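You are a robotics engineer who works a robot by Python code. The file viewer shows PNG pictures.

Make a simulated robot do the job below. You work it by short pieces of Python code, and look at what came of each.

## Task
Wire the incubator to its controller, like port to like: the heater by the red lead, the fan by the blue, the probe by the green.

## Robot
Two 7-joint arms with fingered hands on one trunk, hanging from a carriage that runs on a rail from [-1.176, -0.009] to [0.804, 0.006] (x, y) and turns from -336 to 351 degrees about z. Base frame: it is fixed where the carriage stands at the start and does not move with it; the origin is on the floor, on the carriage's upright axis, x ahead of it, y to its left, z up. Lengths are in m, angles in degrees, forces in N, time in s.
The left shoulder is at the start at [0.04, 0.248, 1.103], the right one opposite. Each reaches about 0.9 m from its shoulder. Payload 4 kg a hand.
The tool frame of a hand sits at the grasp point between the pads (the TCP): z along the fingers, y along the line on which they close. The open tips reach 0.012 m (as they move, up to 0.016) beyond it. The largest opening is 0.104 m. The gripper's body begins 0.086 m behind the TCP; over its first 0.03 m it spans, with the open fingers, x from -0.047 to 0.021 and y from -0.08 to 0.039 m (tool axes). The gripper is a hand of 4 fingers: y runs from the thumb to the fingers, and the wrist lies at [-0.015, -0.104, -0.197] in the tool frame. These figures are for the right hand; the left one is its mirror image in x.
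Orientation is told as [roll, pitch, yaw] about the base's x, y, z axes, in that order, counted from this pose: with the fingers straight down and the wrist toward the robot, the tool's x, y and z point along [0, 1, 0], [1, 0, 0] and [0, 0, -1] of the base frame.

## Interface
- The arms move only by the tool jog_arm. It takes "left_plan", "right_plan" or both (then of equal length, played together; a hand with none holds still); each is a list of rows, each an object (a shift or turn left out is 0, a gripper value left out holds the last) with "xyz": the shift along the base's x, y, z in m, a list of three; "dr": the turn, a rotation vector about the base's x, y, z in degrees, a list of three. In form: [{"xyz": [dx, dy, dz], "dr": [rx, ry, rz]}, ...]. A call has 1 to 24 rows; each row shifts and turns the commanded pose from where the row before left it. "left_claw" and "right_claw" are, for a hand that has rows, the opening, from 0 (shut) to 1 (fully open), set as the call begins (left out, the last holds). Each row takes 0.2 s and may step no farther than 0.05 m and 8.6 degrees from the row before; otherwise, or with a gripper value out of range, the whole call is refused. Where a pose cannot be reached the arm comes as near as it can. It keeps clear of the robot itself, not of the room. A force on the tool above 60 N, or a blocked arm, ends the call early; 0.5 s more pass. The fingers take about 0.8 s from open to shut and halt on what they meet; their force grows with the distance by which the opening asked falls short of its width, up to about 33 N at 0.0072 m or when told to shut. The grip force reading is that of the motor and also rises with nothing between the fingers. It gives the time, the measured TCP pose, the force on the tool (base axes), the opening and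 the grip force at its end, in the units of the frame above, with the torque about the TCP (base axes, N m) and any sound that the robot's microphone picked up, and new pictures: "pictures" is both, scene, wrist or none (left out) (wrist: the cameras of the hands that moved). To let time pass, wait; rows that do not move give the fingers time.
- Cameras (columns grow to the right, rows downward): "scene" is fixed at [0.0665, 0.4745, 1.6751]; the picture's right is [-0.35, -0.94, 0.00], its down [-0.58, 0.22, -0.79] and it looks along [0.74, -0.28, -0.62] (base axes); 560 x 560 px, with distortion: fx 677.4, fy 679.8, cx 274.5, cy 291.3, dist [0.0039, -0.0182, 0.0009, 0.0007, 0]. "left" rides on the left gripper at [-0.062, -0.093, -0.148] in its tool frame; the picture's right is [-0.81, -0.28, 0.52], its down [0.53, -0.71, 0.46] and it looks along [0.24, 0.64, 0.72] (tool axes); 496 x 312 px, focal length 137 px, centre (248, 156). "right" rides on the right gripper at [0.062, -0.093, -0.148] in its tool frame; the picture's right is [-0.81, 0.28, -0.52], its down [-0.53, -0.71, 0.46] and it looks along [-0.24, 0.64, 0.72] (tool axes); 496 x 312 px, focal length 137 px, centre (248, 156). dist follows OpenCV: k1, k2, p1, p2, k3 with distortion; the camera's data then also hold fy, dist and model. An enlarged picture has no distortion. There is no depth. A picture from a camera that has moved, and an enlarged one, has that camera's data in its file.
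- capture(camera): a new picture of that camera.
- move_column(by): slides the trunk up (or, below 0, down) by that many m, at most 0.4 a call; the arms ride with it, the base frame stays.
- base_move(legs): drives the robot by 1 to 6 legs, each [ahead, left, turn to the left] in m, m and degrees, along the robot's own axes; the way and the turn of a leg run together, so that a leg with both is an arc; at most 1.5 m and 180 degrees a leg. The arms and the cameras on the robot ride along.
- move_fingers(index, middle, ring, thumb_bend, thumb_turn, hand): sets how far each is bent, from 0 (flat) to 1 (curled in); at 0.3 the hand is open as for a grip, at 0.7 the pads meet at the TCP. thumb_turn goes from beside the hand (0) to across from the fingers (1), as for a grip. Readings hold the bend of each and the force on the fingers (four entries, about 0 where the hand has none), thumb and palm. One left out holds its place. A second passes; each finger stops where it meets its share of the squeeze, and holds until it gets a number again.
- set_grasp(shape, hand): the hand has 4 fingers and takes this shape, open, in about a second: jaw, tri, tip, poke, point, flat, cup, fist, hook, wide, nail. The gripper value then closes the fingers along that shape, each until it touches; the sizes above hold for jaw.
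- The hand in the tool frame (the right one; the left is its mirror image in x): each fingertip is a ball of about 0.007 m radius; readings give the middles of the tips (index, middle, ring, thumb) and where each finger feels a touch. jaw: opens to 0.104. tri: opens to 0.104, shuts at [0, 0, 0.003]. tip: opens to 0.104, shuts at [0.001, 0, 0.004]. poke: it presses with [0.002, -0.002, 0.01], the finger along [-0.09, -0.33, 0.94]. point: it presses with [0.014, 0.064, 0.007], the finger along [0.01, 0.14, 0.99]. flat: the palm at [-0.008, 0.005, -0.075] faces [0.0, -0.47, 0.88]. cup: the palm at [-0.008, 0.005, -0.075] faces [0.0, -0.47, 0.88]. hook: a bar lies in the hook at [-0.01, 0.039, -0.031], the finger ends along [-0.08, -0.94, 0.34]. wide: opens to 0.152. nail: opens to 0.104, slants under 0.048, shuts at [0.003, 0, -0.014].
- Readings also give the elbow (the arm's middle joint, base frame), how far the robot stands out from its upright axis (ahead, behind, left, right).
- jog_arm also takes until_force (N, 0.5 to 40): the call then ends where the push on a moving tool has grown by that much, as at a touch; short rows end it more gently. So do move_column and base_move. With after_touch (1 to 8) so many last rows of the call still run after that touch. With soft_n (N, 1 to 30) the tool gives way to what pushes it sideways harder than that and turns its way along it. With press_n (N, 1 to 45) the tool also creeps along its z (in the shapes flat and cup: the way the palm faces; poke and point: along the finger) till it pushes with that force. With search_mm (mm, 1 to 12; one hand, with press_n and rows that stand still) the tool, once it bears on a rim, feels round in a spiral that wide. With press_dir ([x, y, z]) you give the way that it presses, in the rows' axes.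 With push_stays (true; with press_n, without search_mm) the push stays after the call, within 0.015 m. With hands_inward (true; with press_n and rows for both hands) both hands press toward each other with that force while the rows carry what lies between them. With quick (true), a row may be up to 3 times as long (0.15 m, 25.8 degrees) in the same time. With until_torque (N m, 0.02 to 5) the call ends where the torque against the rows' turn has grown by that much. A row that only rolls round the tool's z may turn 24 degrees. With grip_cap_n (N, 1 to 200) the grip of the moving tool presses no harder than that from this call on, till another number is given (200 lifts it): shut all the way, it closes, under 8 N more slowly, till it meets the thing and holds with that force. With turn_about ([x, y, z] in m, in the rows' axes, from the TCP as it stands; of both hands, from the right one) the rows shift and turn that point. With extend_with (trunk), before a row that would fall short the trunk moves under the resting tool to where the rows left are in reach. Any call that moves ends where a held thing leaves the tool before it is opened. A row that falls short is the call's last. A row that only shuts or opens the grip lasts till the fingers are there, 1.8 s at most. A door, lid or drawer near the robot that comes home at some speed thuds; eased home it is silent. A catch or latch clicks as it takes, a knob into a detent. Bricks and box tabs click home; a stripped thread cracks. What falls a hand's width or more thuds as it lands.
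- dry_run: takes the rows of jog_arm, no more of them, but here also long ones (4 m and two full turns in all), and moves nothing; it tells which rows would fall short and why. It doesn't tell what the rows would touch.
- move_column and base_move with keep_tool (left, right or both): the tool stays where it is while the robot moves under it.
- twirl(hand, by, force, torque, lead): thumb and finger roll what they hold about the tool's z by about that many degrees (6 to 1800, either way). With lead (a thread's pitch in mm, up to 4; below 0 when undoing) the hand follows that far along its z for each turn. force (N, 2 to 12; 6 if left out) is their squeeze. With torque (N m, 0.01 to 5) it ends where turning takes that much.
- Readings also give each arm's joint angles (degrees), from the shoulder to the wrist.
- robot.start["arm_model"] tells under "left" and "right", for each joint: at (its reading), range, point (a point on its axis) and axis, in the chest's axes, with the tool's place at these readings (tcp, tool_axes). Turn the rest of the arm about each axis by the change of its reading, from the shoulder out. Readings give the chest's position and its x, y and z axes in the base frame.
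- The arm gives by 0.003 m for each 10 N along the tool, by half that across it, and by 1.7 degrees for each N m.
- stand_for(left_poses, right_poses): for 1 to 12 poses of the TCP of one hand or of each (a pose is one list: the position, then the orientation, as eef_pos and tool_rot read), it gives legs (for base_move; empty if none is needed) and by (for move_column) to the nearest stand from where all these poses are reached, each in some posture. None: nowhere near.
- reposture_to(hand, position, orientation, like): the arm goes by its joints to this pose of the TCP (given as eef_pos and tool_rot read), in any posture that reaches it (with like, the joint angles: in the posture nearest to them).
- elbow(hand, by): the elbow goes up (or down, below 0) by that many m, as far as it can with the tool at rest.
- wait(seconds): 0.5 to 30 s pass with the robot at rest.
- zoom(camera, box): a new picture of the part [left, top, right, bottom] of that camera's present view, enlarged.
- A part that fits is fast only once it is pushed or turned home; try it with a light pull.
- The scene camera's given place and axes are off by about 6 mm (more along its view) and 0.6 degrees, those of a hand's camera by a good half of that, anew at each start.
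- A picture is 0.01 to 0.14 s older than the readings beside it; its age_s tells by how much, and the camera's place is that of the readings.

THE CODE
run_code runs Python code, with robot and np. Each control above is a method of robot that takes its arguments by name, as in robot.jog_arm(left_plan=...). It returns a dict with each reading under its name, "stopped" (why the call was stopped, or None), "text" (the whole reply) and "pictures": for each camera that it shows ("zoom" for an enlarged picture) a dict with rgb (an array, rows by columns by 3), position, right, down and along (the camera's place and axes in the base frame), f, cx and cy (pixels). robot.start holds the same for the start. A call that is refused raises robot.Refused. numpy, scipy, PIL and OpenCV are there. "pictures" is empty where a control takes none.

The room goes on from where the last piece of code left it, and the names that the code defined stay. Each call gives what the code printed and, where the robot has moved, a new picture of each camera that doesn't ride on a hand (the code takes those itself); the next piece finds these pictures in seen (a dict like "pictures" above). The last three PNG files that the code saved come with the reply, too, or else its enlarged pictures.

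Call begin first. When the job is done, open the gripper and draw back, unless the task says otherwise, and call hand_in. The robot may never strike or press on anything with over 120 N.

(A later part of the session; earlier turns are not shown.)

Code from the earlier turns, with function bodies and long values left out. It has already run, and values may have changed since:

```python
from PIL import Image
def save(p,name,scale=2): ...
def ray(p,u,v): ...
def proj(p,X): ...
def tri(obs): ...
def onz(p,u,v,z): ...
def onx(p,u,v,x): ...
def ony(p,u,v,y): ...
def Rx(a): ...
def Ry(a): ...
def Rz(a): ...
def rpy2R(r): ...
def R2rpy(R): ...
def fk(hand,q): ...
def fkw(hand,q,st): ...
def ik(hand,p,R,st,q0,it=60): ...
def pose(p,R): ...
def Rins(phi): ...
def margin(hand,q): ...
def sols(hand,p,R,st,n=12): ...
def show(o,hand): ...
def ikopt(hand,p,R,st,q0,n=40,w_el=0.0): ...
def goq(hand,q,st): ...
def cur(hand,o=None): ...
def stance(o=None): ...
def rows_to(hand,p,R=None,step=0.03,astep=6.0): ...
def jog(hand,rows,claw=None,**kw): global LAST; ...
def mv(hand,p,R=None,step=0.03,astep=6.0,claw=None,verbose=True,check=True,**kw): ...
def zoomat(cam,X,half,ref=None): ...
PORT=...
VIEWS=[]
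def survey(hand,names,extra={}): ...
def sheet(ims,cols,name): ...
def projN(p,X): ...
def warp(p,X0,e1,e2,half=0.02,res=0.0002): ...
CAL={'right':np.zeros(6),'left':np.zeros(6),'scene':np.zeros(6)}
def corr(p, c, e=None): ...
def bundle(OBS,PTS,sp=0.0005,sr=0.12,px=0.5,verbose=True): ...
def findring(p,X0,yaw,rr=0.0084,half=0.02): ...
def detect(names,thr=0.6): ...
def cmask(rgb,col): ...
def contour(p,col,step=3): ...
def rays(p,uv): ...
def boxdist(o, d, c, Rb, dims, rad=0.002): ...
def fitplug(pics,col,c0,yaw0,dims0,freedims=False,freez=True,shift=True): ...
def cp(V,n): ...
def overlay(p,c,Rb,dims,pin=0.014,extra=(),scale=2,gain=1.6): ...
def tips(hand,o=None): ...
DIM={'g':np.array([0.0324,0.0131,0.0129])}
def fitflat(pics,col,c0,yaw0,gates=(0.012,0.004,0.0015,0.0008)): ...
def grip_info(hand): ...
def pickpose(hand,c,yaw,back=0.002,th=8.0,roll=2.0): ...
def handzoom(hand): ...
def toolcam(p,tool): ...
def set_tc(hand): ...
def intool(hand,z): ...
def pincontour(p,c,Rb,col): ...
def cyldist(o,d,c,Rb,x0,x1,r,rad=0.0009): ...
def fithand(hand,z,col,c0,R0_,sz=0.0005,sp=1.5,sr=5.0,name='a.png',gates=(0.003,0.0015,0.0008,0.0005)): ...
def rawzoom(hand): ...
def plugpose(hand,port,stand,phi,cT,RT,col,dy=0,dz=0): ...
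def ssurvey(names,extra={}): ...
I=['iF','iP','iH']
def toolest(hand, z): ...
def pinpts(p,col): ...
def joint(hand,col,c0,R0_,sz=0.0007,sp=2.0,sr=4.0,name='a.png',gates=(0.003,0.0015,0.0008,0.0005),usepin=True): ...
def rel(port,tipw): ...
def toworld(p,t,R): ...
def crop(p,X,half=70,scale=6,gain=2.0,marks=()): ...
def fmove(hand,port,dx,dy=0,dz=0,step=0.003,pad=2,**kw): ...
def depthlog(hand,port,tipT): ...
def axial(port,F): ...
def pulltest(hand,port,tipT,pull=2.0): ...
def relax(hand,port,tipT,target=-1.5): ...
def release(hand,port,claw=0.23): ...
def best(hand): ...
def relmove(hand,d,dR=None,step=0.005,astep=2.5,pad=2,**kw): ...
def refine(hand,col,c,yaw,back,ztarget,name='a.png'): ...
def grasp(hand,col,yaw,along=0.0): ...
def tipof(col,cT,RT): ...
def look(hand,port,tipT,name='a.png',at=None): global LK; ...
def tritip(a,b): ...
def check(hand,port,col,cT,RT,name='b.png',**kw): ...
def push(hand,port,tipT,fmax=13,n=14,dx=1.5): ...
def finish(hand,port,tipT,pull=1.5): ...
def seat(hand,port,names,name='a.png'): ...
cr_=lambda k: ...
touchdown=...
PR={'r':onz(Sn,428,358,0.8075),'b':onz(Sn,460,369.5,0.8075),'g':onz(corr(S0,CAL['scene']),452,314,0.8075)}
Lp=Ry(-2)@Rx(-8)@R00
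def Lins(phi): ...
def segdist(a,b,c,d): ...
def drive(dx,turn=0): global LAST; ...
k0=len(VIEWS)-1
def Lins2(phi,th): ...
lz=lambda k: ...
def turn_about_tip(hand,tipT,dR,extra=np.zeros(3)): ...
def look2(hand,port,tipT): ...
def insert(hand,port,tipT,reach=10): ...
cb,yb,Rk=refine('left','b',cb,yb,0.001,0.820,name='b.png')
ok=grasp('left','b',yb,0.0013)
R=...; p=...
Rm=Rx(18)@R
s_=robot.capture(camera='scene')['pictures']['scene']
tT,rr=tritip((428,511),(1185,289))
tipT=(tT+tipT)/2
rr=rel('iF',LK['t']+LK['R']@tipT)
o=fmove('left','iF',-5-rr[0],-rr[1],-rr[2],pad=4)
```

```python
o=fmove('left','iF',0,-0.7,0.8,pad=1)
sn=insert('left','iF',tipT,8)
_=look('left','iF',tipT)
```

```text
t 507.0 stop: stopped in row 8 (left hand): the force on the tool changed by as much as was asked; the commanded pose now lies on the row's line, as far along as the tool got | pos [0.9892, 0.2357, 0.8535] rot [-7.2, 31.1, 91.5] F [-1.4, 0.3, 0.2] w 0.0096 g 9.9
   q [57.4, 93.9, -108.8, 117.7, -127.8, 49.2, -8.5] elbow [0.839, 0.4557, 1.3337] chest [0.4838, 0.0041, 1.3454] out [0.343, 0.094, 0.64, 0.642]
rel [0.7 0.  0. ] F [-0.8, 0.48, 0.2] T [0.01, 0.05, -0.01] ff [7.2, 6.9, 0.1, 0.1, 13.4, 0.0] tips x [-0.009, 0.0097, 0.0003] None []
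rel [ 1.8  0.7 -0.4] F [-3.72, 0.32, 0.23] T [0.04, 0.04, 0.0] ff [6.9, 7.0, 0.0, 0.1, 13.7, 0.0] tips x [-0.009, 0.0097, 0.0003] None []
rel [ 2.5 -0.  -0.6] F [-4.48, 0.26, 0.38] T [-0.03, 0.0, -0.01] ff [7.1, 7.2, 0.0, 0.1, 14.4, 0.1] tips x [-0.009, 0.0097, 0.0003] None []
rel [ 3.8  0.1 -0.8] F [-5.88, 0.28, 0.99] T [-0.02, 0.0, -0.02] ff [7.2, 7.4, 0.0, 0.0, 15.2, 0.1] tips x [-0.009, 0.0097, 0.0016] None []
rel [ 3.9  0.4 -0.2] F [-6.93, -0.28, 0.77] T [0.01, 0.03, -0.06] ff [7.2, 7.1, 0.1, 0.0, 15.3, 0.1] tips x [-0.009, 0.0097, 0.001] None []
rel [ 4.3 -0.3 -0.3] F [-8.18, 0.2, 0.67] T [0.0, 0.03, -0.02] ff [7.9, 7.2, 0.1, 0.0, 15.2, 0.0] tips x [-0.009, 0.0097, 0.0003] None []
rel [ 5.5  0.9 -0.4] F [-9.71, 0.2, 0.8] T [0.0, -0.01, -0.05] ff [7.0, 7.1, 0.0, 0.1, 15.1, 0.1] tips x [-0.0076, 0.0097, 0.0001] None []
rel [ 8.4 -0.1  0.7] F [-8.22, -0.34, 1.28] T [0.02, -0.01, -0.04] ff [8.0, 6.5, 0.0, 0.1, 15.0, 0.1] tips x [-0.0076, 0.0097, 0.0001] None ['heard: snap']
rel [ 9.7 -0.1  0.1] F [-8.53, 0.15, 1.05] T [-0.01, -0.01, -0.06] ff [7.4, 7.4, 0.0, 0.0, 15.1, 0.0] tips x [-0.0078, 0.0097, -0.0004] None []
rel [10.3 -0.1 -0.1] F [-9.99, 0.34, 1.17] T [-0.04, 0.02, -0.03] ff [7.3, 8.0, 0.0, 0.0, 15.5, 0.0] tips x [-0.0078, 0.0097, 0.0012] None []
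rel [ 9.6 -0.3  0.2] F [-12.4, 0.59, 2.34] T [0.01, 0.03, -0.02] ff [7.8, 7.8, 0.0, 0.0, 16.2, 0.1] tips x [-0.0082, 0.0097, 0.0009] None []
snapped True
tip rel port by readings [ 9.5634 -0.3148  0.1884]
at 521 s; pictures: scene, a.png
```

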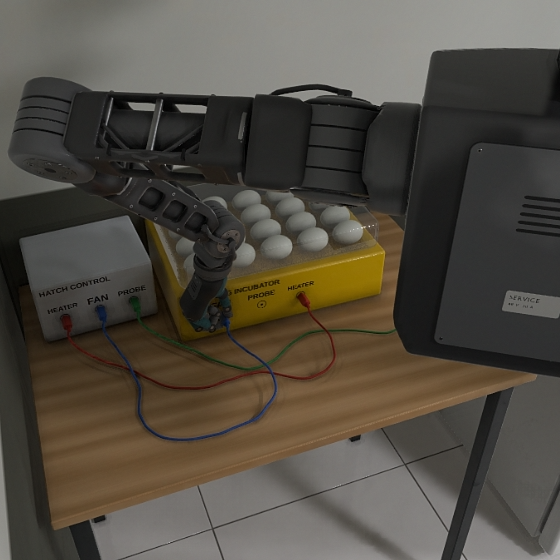

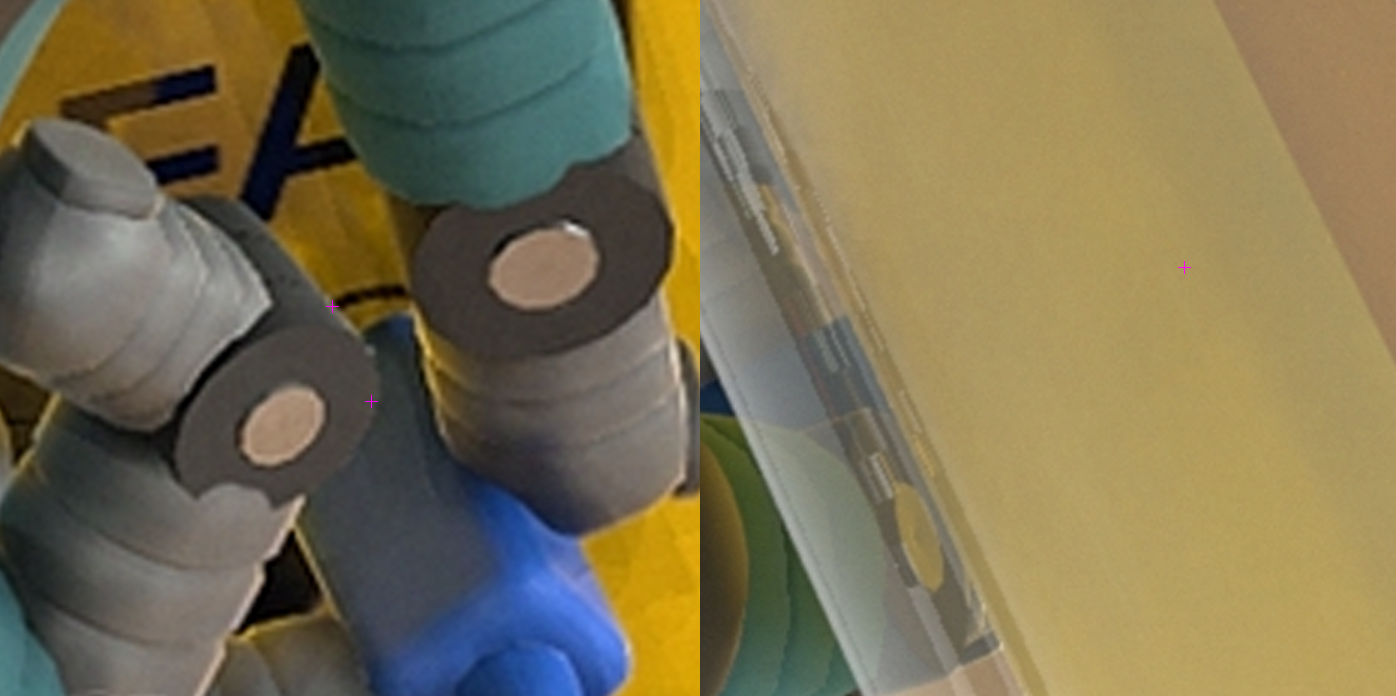

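```python
finish('left','iF',tipT)
o=release('left','iF')
if not o['stopped']:
    p,R=cur('left'); o=mv('left',p+[-0.02,-0.01,0.02],Rx(10)@R,step=0.01); o=mv('left',[0.90,0.17,0.90],Lins2(15,15),step=0.015); V=seat('left','iF',I)
    o=mv('left',[0.87,-0.05,0.90],Rz(35)@Lp,claw=0.26); o=mv('left',[0.89,-0.17,0.87],Lp); o=jog('left',[{}]*2)
    V=survey('left',[],{'gR':PR['g']}); cg,yg=fitflat([cp(V,'gR')],'g',PR['g'],-95)
    Image.fromarray(overlay(cp(V,'gR'),cg,Rz(yg),DIM['g'],gain=1.2)).save('b.png')
```

```text
rel [ 9.8 -0.3  0.1] F [-9.87, -0.98, 1.28] T [0.0, 0.03, -0.03] ff [7.4, 7.1, 0.0, 0.0, 15.2, 0.1] tips x [-0.0077, 0.0099, 0.0008] None []
rel [ 9.8 -0.7  1. ] F [-4.77, -0.84, -1.91] T [0.02, 0.02, -0.06] ff [6.9, 7.2, 0.1, 0.0, 13.7, 0.0] tips x [-0.0077, 0.009, -0.0001] None []
rel [ 9.3 -1.2  1.5] F [-1.0, -0.04, -0.65] T [-0.01, 0.0, -0.06] ff [7.1, 6.8, 0.1, 0.0, 14.0, 0.0] tips x [-0.0077, 0.009, -0.0001] None []
rel [ 8.9 -0.4  1.1] F [1.09, -0.62, -0.14] T [0.02, -0.01, -0.04] ff [6.9, 6.6, 0.0, 0.1, 14.0, 0.1] tips x [-0.0077, 0.009, -0.0001] None []
rel [ 9.1 -0.3  0.7] F [3.85, -0.55, -1.05] T [0.0, 0.04, -0.01] ff [6.9, 6.5, 0.0, 0.0, 13.3, 0.0] tips x [-0.0077, 0.009, -0.0001] None []
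-- press again
rel [ 9.7 -0.7  1. ] F [-0.56, 0.76, -0.03] T [0.0, -0.02, 0.0] ff [7.2, 7.3, 0.0, 0.1, 13.8, 0.0] tips x [-0.0077, 0.0089, 0.0002] None []
rel [10.  -0.5  1.5] F [-3.46, -0.56, -0.88] T [-0.03, -0.02, -0.01] ff [6.9, 7.6, 0.1, 0.0, 14.2, 0.1] tips x [-0.0077, 0.0089, 0.0002] None []
rel [10.5 -0.1  1. ] F [-6.29, 0.65, -0.25] T [0.02, 0.06, 0.02] ff [6.5, 8.0, 0.0, 0.0, 13.6, 0.1] tips x [-0.0077, 0.0078, 0.0002] None []
rel [10.7 -0.3  0.5] F [-8.27, 0.75, 1.16] T [0.0, 0.05, -0.01] ff [6.9, 8.0, 0.1, 0.0, 14.9, 0.0] tips x [-0.0077, 0.0078, 0.0002] None []
-- relax
rel [10.4 -0.4  1.4] F [-4.59, -0.62, -1.36] T [0.03, 0.03, -0.05] ff [7.1, 7.4, 0.0, 0.0, 14.4, 0.1] tips x [-0.0077, 0.0078, 0.0001] None []
rel [10.  -0.5  0.7] F [-2.32, -0.25, -0.15] T [0.04, 0.04, -0.05] ff [7.2, 7.2, 0.0, 0.1, 14.6, 0.0] tips x [-0.0077, 0.0079, 0.0001] None []
t 539.3 stop: None | pos [0.9981, 0.2336, 0.8548] rot [-7.0, 30.8, 91.8] F [-0.6, -0.8, -0.7] w 0.0238 g 0.0
   q [57.0, 93.3, -107.3, 116.5, -126.1, 49.8, -9.9] elbow [0.8415, 0.4547, 1.3298] chest [0.4859, 0.0028, 1.3447] out [0.352, 0.094, 0.639, 0.642]
  ff [0.2, 0.0, 0.1, 0.0, 0.1, 0.0] tips [[-0.0093, 0.0203, 0.0045], [0.0085, 0.0192, 0.0038], [0.0001, -0.0193, 0.0033]] touch None
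t 541.3 stop: None | pos [0.9936, 0.2506, 0.8808] rot [-7.1, 30.8, 91.7] F [0.5, -0.9, -0.6] w 0.0243 g 0.0
   q [57.2, 99.1, -105.4, 120.2, -124.0, 50.8, -13.9] elbow [0.8183, 0.4698, 1.3528] chest [0.4859, 0.0028, 1.3448] out [0.339, 0.094, 0.639, 0.642]
t 542.5 stop: None | pos [0.9737, 0.2404, 0.9017] rot [-7.2, 20.8, 91.6] F [-0.4, -0.1, -0.2] w 0.0243 g 0.1
   q [57.5, 96.6, -102.8, 126.8, -128.5, 67.7, -6.2] elbow [0.8295, 0.4646, 1.3436] chest [0.4859, 0.0027, 1.3447] out [0.349, 0.094, 0.643, 0.642]
t 544.4 stop: None | pos [0.8999, 0.1712, 0.899] rot [-15.3, 15.0, 89.8] F [-0.3, 0.0, -0.7] w 0.0243 g 0.0
   q [52.0, 80.8, -104.6, 137.3, -143.4, 87.6, 21.9] elbow [0.883, 0.416, 1.2877] chest [0.4859, 0.003, 1.3448] out [0.316, 0.094, 0.634, 0.642]
t 546.9 stop: None | pos [0.8709, -0.051, 0.9005] rot [-7.7, -1.9, 35.5] F [-0.2, -0.5, 0.2] w 0.0252 g 0.1
   q [72.9, 31.5, -120.3, 121.9, -137.8, 104.8, -5.4] elbow [0.9658, 0.1534, 1.2461] chest [0.486, 0.0029, 1.3449] out [0.387, 0.094, 0.472, 0.642]
t 548.6 stop: None | pos [0.8895, -0.171, 0.8689] rot [-8.3, -1.9, -0.3] F [0.8, -0.5, 0.9] w 0.0252 g 0.0
   q [78.3, 21.0, -127.0, 109.2, -150.3, 82.7, -31.5] elbow [0.9583, 0.0962, 1.2671] chest [0.4859, 0.0029, 1.3449] out [0.478, 0.094, 0.416, 0.642]
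fit [ 0.9024 -0.2089] -98.5 n 63 rms mm 0.17
at 549 s; pictures: scene, a.png, b.png
```

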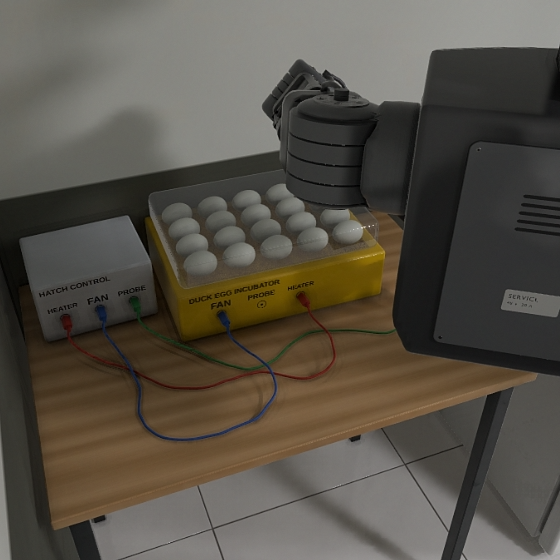

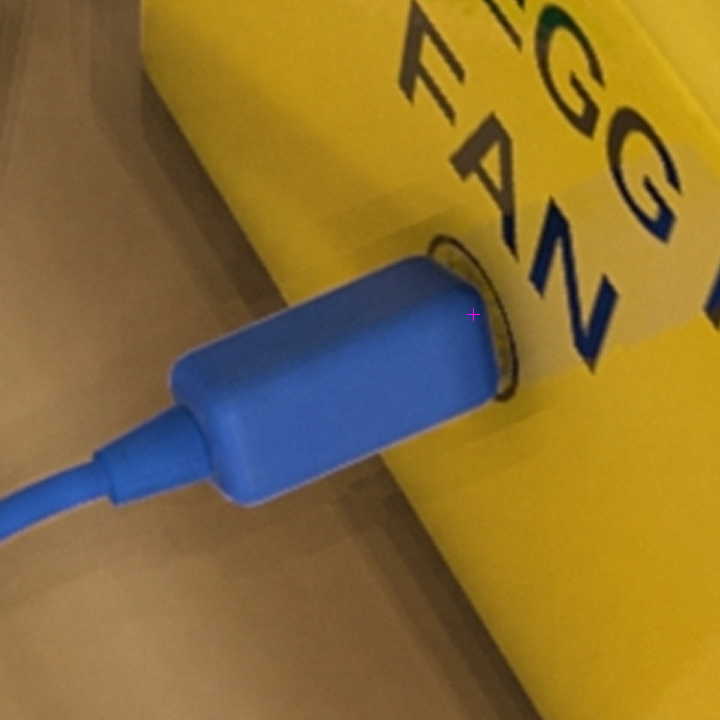

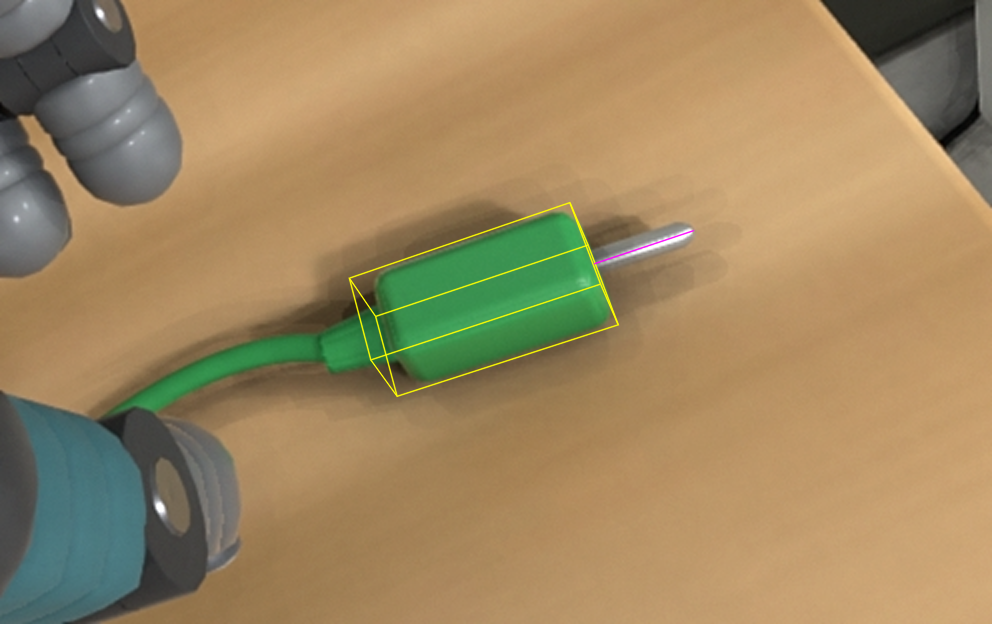

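```python
x,n=fitplug([cp(V,'gR'),cp(VIEWS[k0],'gR')],'g',cg,yg,np.array([0.030,0.0131,0.0129]),True,freez=False); print(x[:7],n)
DIM['g']=np.array([x[4],0.0131,0.0129]); cg=x[:3].copy(); yg=np.degrees(x[3])
pp,Rk=pickpose('left',cg,yg,back=0.0)
o=mv('left',[pp[0],pp[1],0.832],Rk,step=0.01); o=jog('left',[{}]*2)
cg,yg,Rk=refine('left','g',cg,yg,0.0,0.820,name='b.png')
touchdown('left','g',cg,yg)
```

```text
[ 0.9015 -0.2081  0.8075 -1.7191  0.034   0.0128  0.0137] [85, 78]
t 550.9 stop: None | pos [0.9012, -0.2055, 0.833] rot [-7.6, -2.1, -8.5] F [-0.1, 0.0, -0.1] w 0.0252 g 0.2
   q [76.1, 16.6, -128.8, 98.9, -153.2, 73.1, -37.7] elbow [0.9474, 0.0778, 1.2518] chest [0.4859, 0.0028, 1.3449] out [0.513, 0.094, 0.392, 0.642]
fit [ 0.9017 -0.2073] -98.3 n 54 rms mm 0.16
correction mm [  1.5516  -0.6279 -12.9189]
t 555.1 stop: stopped in row 9 (left hand): the force on the tool changed by as much as was asked; the commanded pose now lies on the row's line, as far along as the tool got | pos [0.9026, -0.2075, 0.8134] rot [-8.1, -2.0, -8.6] F [-1.2, 0.5, 0.9] w 0.0256 g 0.1
   q [73.8, 15.6, -129.4, 95.5, -154.8, 71.2, -36.9] elbow [0.9418, 0.0714, 1.238] chest [0.4859, 0.0027, 1.3448] out [0.515, 0.094, 0.388, 0.642]
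  ff [0.0, 0.0, 0.0, 0.0, 0.5, 0.1] tips [[-0.0084, 0.0199, 0.0039], [0.0088, 0.02, 0.0039], [0.0003, -0.0214, 0.0033]] touch [None, None, None, [0.0055, -0.023, 0.0112]]
[ 0.9028 -0.2084  0.8129] [ 0.9036 -0.2076  0.813 ]
fit [ 0.9019 -0.2077] -98.7 n 66 rms mm 0.19
plug in tool [ 0.0014 -0.0012  0.0054]
at 555 s; pictures: scene, b.png, a.png
```

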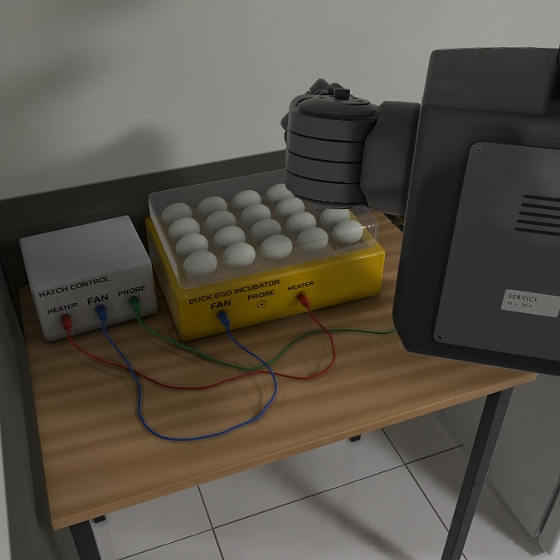

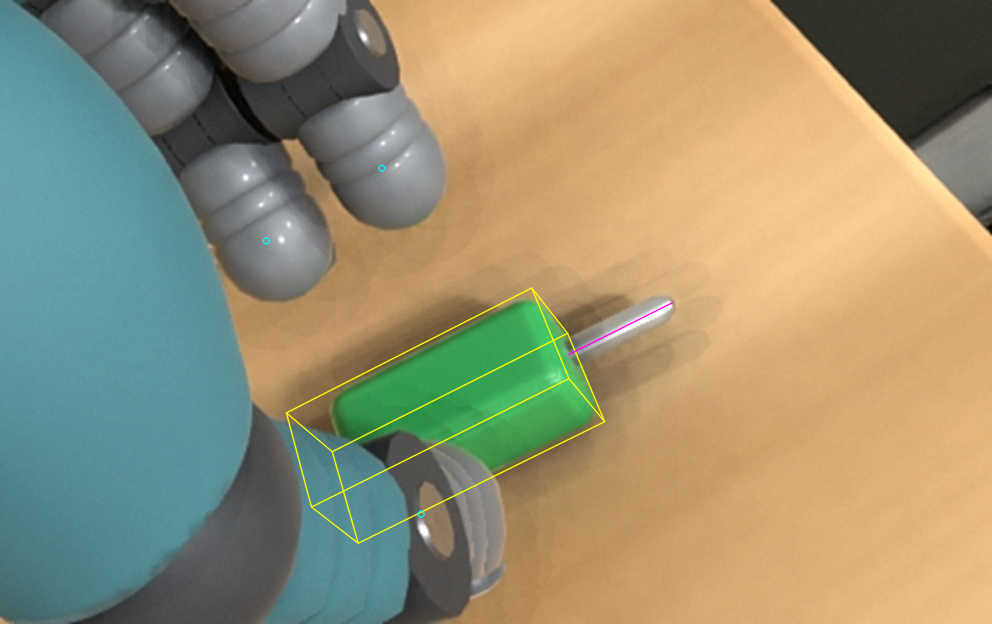

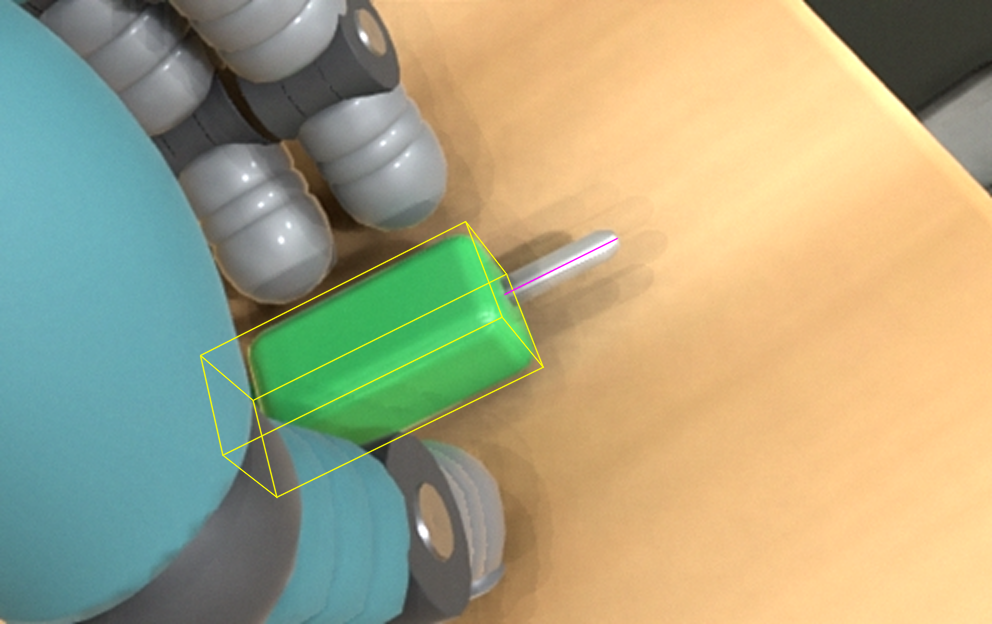

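```python
DIM['g']=np.array([0.0333,0.0131,0.0129])
ok=grasp('left','g',yg,-0.0008)
if ok:
    RT0=Rk.T@Rz(yg); cT,RT=fithand('left',rawzoom('left'),'g',np.array([0.0005,-0.002,0.006]),RT0,sp=0.5,name='c.png')
    cT=cT+[0,0.0012,0.0007]; tipT=tipof('g',cT,RT)
    p,R=plugpose('left','iP',0.035,-24,cT,RT,'g'); print(p,R2rpy(R))
```

```text
t 557.6 stop: None | pos [0.9037, -0.2069, 0.8136] rot [-8.1, -2.0, -8.6] F [-0.2, 0.2, 0.0] w 0.0099 g 6.9
   q [73.9, 15.8, -129.4, 95.8, -154.9, 71.3, -36.8] elbow [0.9447, 0.0761, 1.2397] chest [0.4859, 0.0027, 1.3449] out [0.509, 0.094, 0.389, 0.642]
  ff [3.1, 3.1, 0.0, 0.0, 6.4, 0.0] tips [[-0.0087, 0.0118, 0.0041], [0.0093, 0.0125, 0.0044], [-0.0014, -0.0129, 0.0028]] touch [[-0.0093, 0.0066, 0.0039], [0.0093, 0.0067, 0.0031], None, [0.0, -0.0066, 0.0023]]
None [0.9038, -0.2064, 0.8182] 0.0096
  ff [3.2, 3.2, 0.1, 0.1, 6.4, 0.1] tips [[-0.0081, 0.0125, 0.004], [0.0093, 0.0125, 0.0044], [-0.0014, -0.0129, 0.0028]] touch [[-0.0091, 0.007, 0.004], [0.0096, 0.0066, 0.0023], None, [0.0003, -0.0068, 0.0031]]
None [0.9023, -0.2075, 0.821] 0.01
  ff [4.5, 4.4, 0.0, 0.0, 8.9, 0.0] tips [[-0.0089, 0.0123, 0.0045], [0.0082, 0.0123, 0.0039], [0.0002, -0.0122, 0.0028]] touch [[-0.0084, 0.008, 0.0045], [0.0086, 0.0067, 0.004], None, [0.0, -0.007, 0.0032]]
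t 564.9 stop: None | pos [0.9032, -0.209, 0.8575] rot [-8.1, -2.0, -8.6] F [0.7, -0.1, 0.4] w 0.0095 g 10.3
   q [78.7, 18.2, -127.6, 102.4, -151.8, 74.2, -38.6] elbow [0.9543, 0.0822, 1.2637] chest [0.486, 0.0028, 1.3449] out [0.51, 0.094, 0.4, 0.642]
  ff [4.7, 4.5, 0.1, 0.0, 9.2, 0.0] tips [[-0.0089, 0.0123, 0.0045], [0.0094, 0.0123, 0.0039], [0.0002, -0.0122, 0.0028]] touch [[-0.0091, 0.0068, 0.0039], [0.0088, 0.0076, 0.0035], None, [0.0002, -0.0071, 0.0036]]
in hand: d mm [ 0.2463  0.3538 -0.1514] deg [1.2563 0.0536 0.3067] n 71 49 | c [ 0.0003 -0.0017  0.0062] axis [-0.9901  0.0053  0.1402] tip [-0.0301 -0.0015  0.0105]
[0.9468 0.1534 0.8544] [-8.1922 23.2558 89.6236]
at 565 s; pictures: scene, b.png, c.png
```

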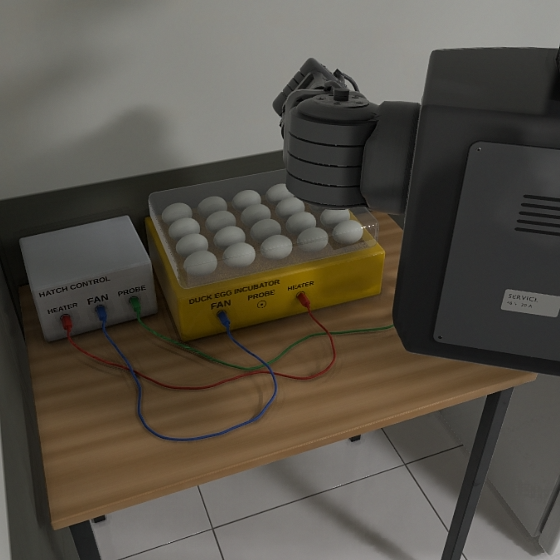

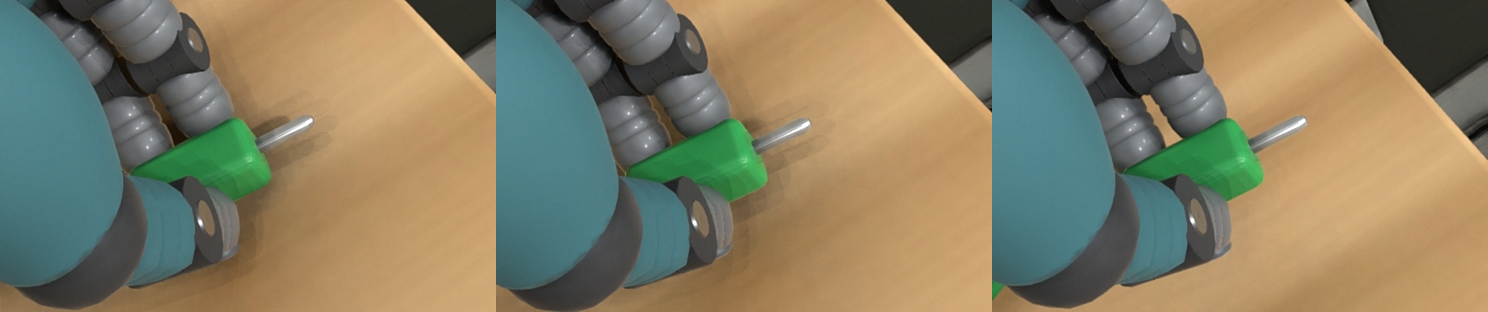

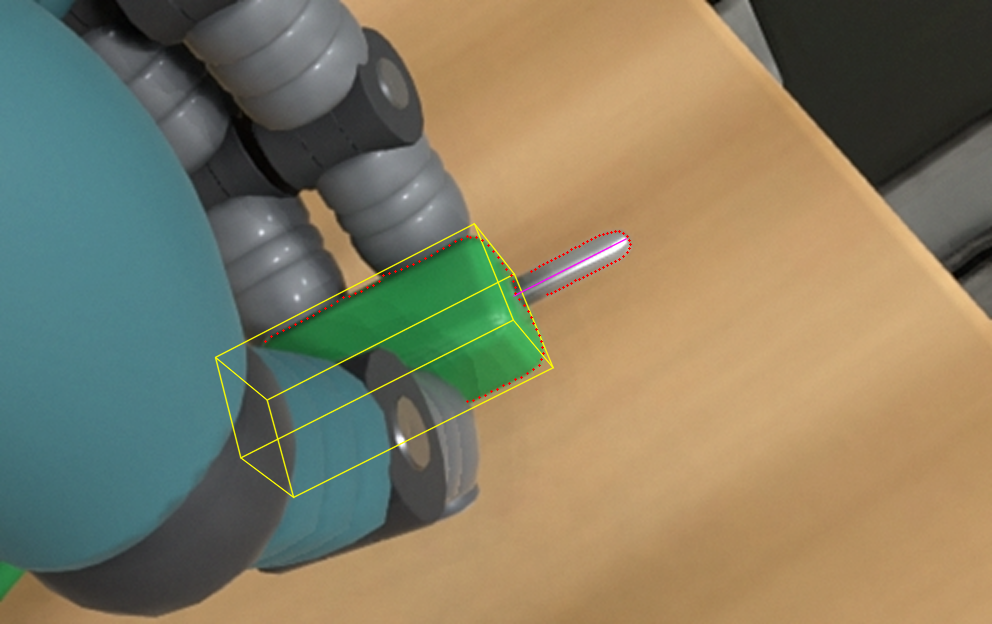

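```python
o=mv('left',[0.88,-0.07,0.88],Rz(50)@Rk,step=0.006,astep=2.5); grip_info('left')
o=mv('left',[0.90,0.07,0.89],Rx(8)@R,step=0.006,astep=2.5); grip_info('left')
p2,R2=plugpose('left','iP',0.04,-40,cT,RT,'g',dy=-0.01,dz=0.025)
o=mv('left',p2,R2,step=0.006,astep=2.5); o=jog('left',[{}]*3); grip_info('left'); print(o['left_mean force'])
def look3(hand,port,tipT):
    t,R,z_,pf=best(hand); t=(2*t+pf)/3; tw=t+R@tipT; print('tip rel port by readings',rel(port,tw))
    ps=corr(zoomat('scene',tw,47),CAL['scene']); ph=intool(hand,z_)
    im,org=crop(ps,tw,half=35,scale=10,gain=1.4,marks=[PORT[port],tw]); im2,org2=crop(ph,tipT-[-0.012,0,0],half=116,scale=3,marks=[tipT],gain=1.3)
    Image.fromarray(np.hstack([im[:696],im2])).save('a.png')
    global LK; LK=dict(ps=ps,ph=ph,t=t,R=R,org=np.array(org),org2=np.array(org2),port=port)
look3('left','iP',tipT)
```

```text
t 570.1 stop: None | pos [0.8803, -0.0686, 0.8794] rot [-8.1, -2.2, 42.0] F [0.5, -0.3, -0.2] w 0.0095 g 9.7
   q [69.6, 28.2, -117.5, 113.7, -135.1, 104.5, -3.0] elbow [0.9566, 0.1379, 1.2255] chest [0.4859, 0.0027, 1.3449] out [0.394, 0.094, 0.452, 0.642]
  ff [4.6, 4.2, 0.0, 0.0, 9.0, 0.0] tips [[-0.0089, 0.0123, 0.0045], [0.0094, 0.0123, 0.0039], [0.0002, -0.0122, 0.0028]] touch [[-0.0092, 0.0073, 0.0033], [0.0088, 0.0074, 0.0043], None, [0.0005, -0.0073, 0.0026]]
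t 575.2 stop: None | pos [0.8989, 0.0718, 0.8879] rot [-8.0, 15.5, 89.6] F [0.8, 0.1, -0.1] w 0.0093 g 9.6
   q [63.5, 62.2, -108.0, 127.4, -126.8, 89.7, 22.2] elbow [0.9379, 0.3269, 1.2566] chest [0.4859, 0.003, 1.3449] out [0.39, 0.094, 0.594, 0.642]
  ff [4.5, 4.3, 0.1, 0.0, 8.7, 0.1] tips [[-0.0089, 0.0123, 0.0045], [0.0083, 0.0119, 0.0044], [0.0002, -0.0122, 0.0028]] touch [[-0.009, 0.0068, 0.0036], [0.0078, 0.0071, 0.004], None, [0.0, -0.0075, 0.003]]
t 578.5 stop: None | pos [0.9419, 0.145, 0.8807] rot [-8.2, 39.1, 89.7] F [-0.5, -0.1, -0.4] w 0.0097 g 9.9
   q [58.8, 91.4, -109.6, 129.1, -135.4, 50.2, 4.5] elbow [0.8483, 0.4455, 1.325] chest [0.4859, 0.0028, 1.3449] out [0.336, 0.094, 0.643, 0.642]
  ff [4.5, 5.0, 0.1, 0.1, 9.4, 0.0] tips [[-0.0089, 0.0123, 0.0045], [0.0088, 0.012, 0.0041], [0.0007, -0.013, 0.003]] touch [[-0.0091, 0.0068, 0.0045], [0.0079, 0.0071, 0.0038], None, [0.0002, -0.0068, 0.0024]]
[-0.35, -0.06, 0.05]
tip rel port by readings [-39.6589 -10.1603  27.3622]
at 579 s; pictures: scene, a.png
```

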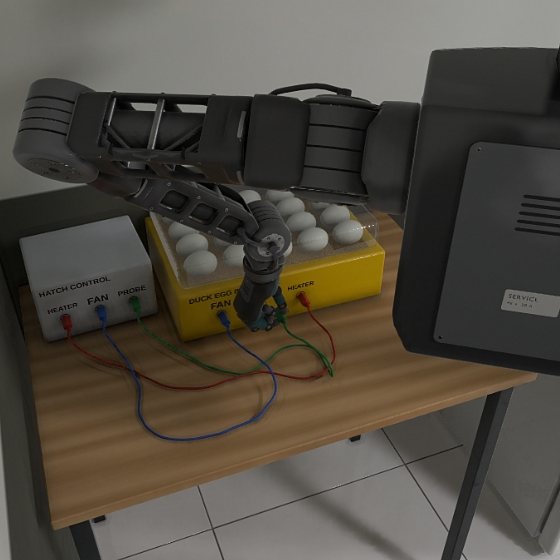

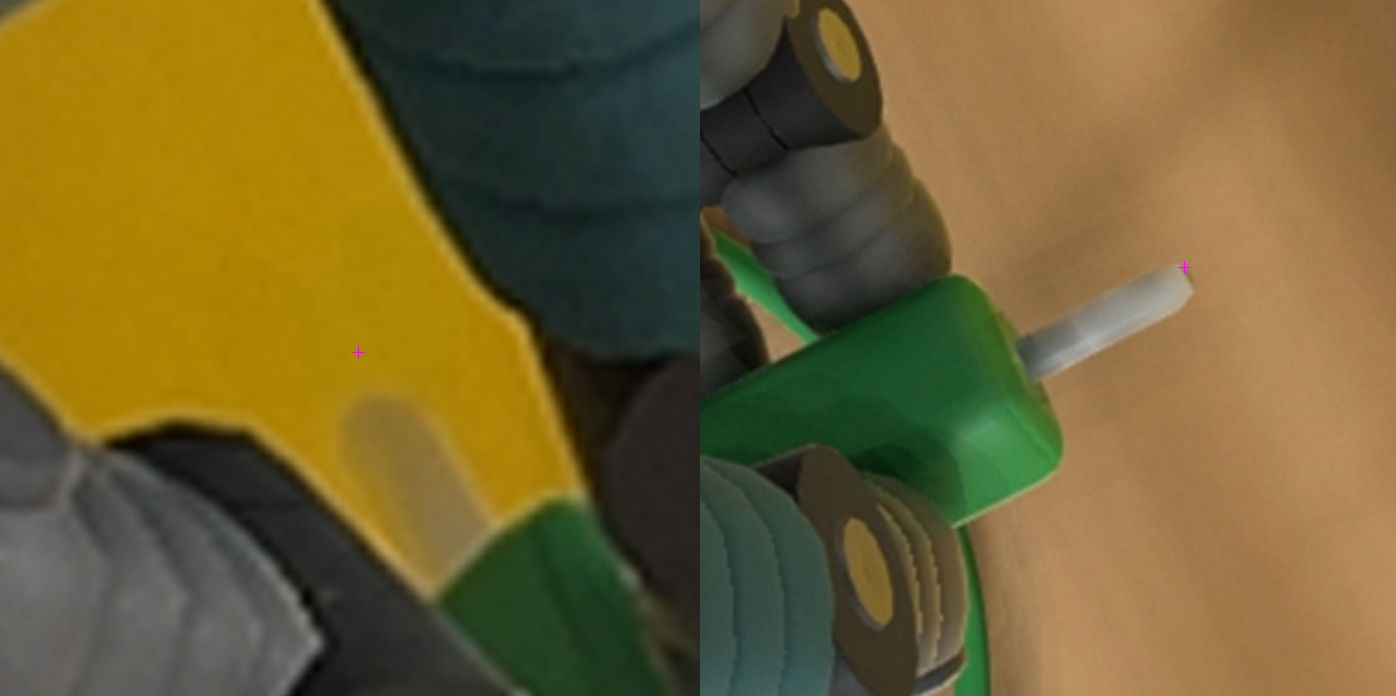

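```python
def avgpose(hand,dirs=([-0.003,0,0],[0,0,0.003],[0.003,0,0],[0,0,-0.003])):
    t,R,z_,pf=best(hand); L=[(2*t+pf)/3]; cmd=np.zeros(3)
    for dv in dirs:
        jog(hand,[{"xyz":list(dv)},{},{}]); cmd=cmd+dv; t,R,z_,pf=best(hand); L.append((2*t+pf)/3-cmd)
    print('spread mm',np.std(L,0)*1e3); return np.mean(L,0)+cmd
tav=avgpose('left'); print('avg - single',(tav-LK['t'])*1e3); LK['t']=tav
tT,rr=tritip((186,204),(1187,279)); print(tipT)
```

```text
spread mm [0.2835 0.2719 0.5984]
avg - single [-0.1789 -0.0781 -0.618 ]
tri [0.0004, 0.0004] rel [-40.0692 -10.8547  25.3164] in tool [-0.0296  0.0001  0.0126]
[-0.0301 -0.0003  0.0112]
at 582 s; pictures: scene, 961_zoom.png, 963_zoom.png, 965_zoom.png
```

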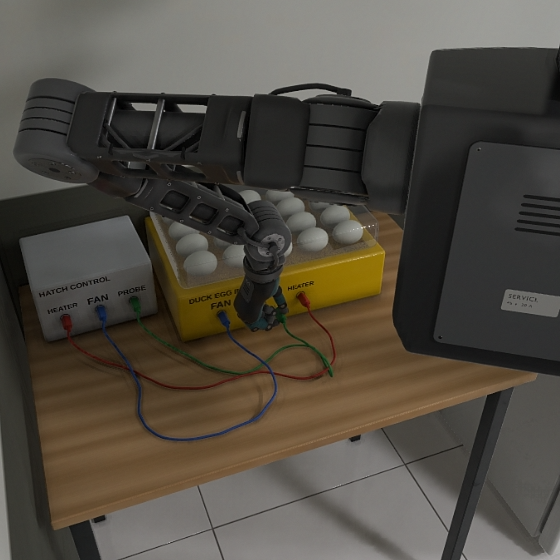

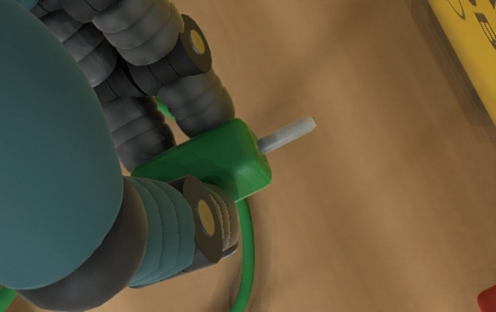

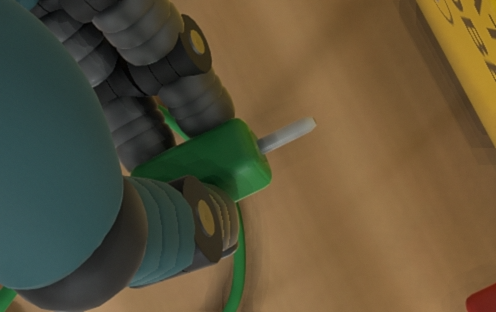

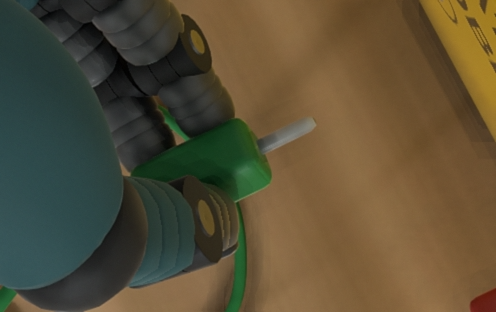

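```python
tipT=np.array([-0.0297,0.0,0.0123])
rr=rel('iP',tav+LK['R']@tipT); print(rr)
o=turn_about_tip('left',tipT,Rx(3))
o=fmove('left','iP',-18-rr[0],-rr[1],-rr[2],pad=0,until_force=3); show(o,'left')
if not o['stopped']:
    o=fmove('left','iP',13,pad=4); depthlog('left','iP',tipT)
look3('left','iP',tipT)
save(zoomat('scene',PORT['iP']+[-0.03,0.02,0],47),'b.png',1.5)
```

```text
[-40.0451 -10.7372  25.672 ]
t 585.9 stop: None | pos [0.9627, 0.1557, 0.8556] rot [-8.1, 35.9, 89.8] F [0.3, 0.1, -0.4] w 0.0102 g 10.2
   q [57.5, 87.3, -108.9, 122.6, -133.9, 50.8, 2.9] elbow [0.8644, 0.4375, 1.3107] chest [0.4859, 0.0027, 1.3449] out [0.354, 0.094, 0.64, 0.642]
rel [-5.6 -0.4 -0.3] F [0.08, -0.19, -0.2] T [0.01, 0.0, 0.02] ff [4.5, 4.3, 0.0, 0.1, 8.9, 0.0] tips x [-0.0089, 0.0086, 0.0007] None []
tip rel port by readings [-5.5895 -0.4402 -0.3474]
at 588 s; pictures: scene, a.png, b.png
```

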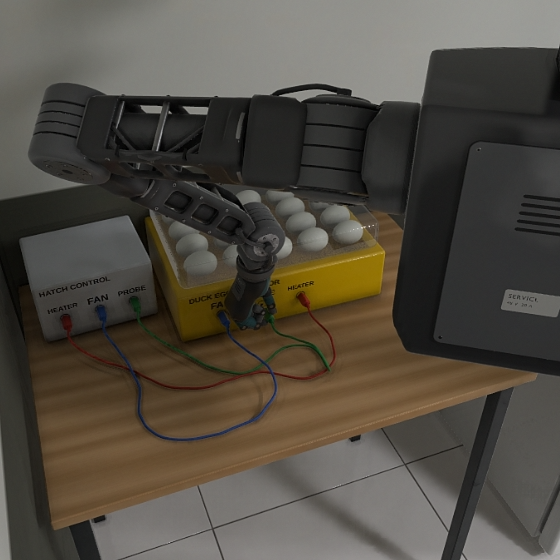

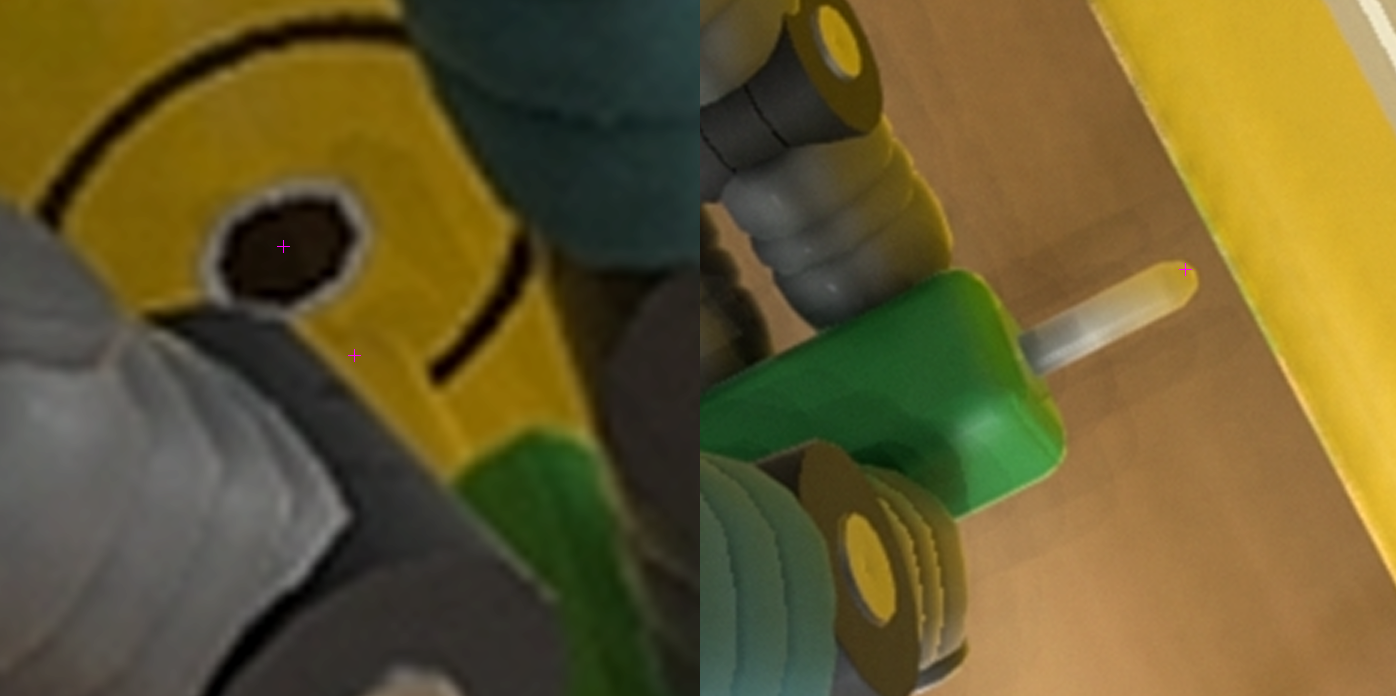

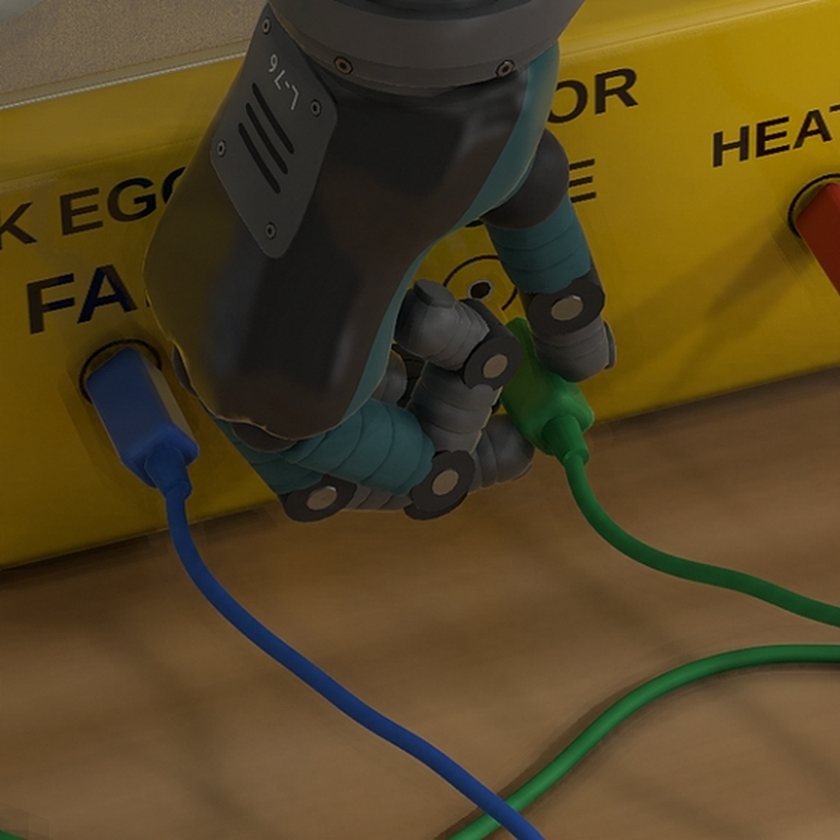

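```python
sn=insert('left','iP',tipT,11)
look3('left','iP',tipT)
```

```text
t 590.8 stop: stopped in row 11 (left hand): the force on the tool changed by as much as was asked; the commanded pose now lies on the row's line, as far along as the tool got | pos [0.9859, 0.1547, 0.8533] rot [-8.1, 35.9, 89.8] F [-2.1, 0.9, 0.8] w 0.0101 g 9.9
   q [58.2, 86.3, -107.4, 119.2, -130.0, 50.4, -0.9] elbow [0.8695, 0.432, 1.3133] chest [0.4856, 0.0028, 1.3449] out [0.374, 0.094, 0.639, 0.642]
rel [ 3.8 -0.7 -1. ] F [-1.77, 0.05, 0.12] T [0.04, 0.03, 0.01] ff [7.1, 6.9, 0.1, 0.1, 14.1, 0.1] tips x [-0.0083, 0.0085, -0.0007] None []
rel [ 5.7 -0.2 -0.4] F [-3.3, 0.03, 0.02] T [0.03, -0.01, -0.03] ff [7.0, 7.2, 0.0, 0.0, 14.4, 0.0] tips x [-0.0083, 0.0085, -0.0007] None []
rel [ 6.8 -0.3  0.9] F [-3.55, -0.03, -0.27] T [-0.02, 0.02, 0.0] ff [7.1, 7.1, 0.0, 0.1, 14.5, 0.0] tips x [-0.0083, 0.0081, -0.0012] None []
rel [ 7.2 -0.6  0.1] F [-3.49, -0.16, 0.26] T [0.0, 0.04, 0.02] ff [6.7, 7.6, 0.0, 0.0, 14.3, 0.1] tips x [-0.0094, 0.0081, -0.0012] None []
rel [ 7.8 -0.4 -0.1] F [-4.64, 0.7, 0.74] T [0.01, 0.03, 0.0] ff [7.0, 7.9, 0.0, 0.1, 14.9, 0.0] tips x [-0.0094, 0.0081, -0.0001] None []
rel [ 8.1 -0.5  0.1] F [-5.2, 0.81, 0.14] T [-0.01, 0.02, -0.01] ff [7.4, 7.7, 0.0, 0.1, 14.9, 0.0] tips x [-0.0094, 0.0081, -0.0001] None []
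rel [ 9.4  0.9 -1.1] F [-6.61, -0.3, 1.12] T [-0.02, 0.03, -0.07] ff [6.8, 8.0, 0.1, 0.0, 15.7, 0.0] tips x [-0.0094, 0.0081, -0.0001] None []
rel [ 9.8  0.6 -1.3] F [-8.9, 0.26, 1.19] T [-0.01, 0.02, -0.03] ff [7.0, 7.8, 0.1, 0.0, 15.7, 0.0] tips x [-0.0094, 0.0081, -0.0001] None []
rel [10.8  0.5  0.5] F [-9.79, -0.45, 0.99] T [-0.03, -0.02, -0.04] ff [7.3, 7.1, 0.0, 0.0, 15.7, 0.0] tips x [-0.0094, 0.0096, -0.0001] None []
rel [11.5  1.  -0.8] F [-10.07, -0.66, 1.37] T [-0.01, -0.02, -0.06] ff [7.4, 6.7, 0.0, 0.1, 15.7, 0.1] tips x [-0.0084, 0.0096, 0.001] None []
rel [11.5  0.4 -0.8] F [-10.34, -0.06, 1.68] T [-0.01, -0.01, -0.05] ff [7.6, 6.6, 0.1, 0.0, 15.4, 0.0] tips x [-0.0084, 0.0096, 0.001] None []
rel [15.7  0.3 -0. ] F [-8.2, 0.08, 1.24] T [0.0, 0.0, -0.02] ff [7.8, 6.6, 0.1, 0.0, 14.9, 0.1] tips x [-0.0084, 0.0096, 0.001] None ['heard: snap']
rel [15.9  0.3  0.2] F [-9.24, 0.1, 0.62] T [0.01, 0.01, -0.02] ff [8.0, 7.0, 0.1, 0.0, 14.7, 0.0] tips x [-0.0084, 0.0096, 0.001] None []
rel [16.4  0.   0.1] F [-10.78, -0.57, -0.01] T [0.04, 0.0, -0.02] ff [8.1, 6.9, 0.0, 0.0, 14.5, 0.1] tips x [-0.0084, 0.0096, 0.001] None []
snapped True
tip rel port by readings [16.4256  0.0465  0.0545]
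at 609 s; pictures: scene, a.png
```

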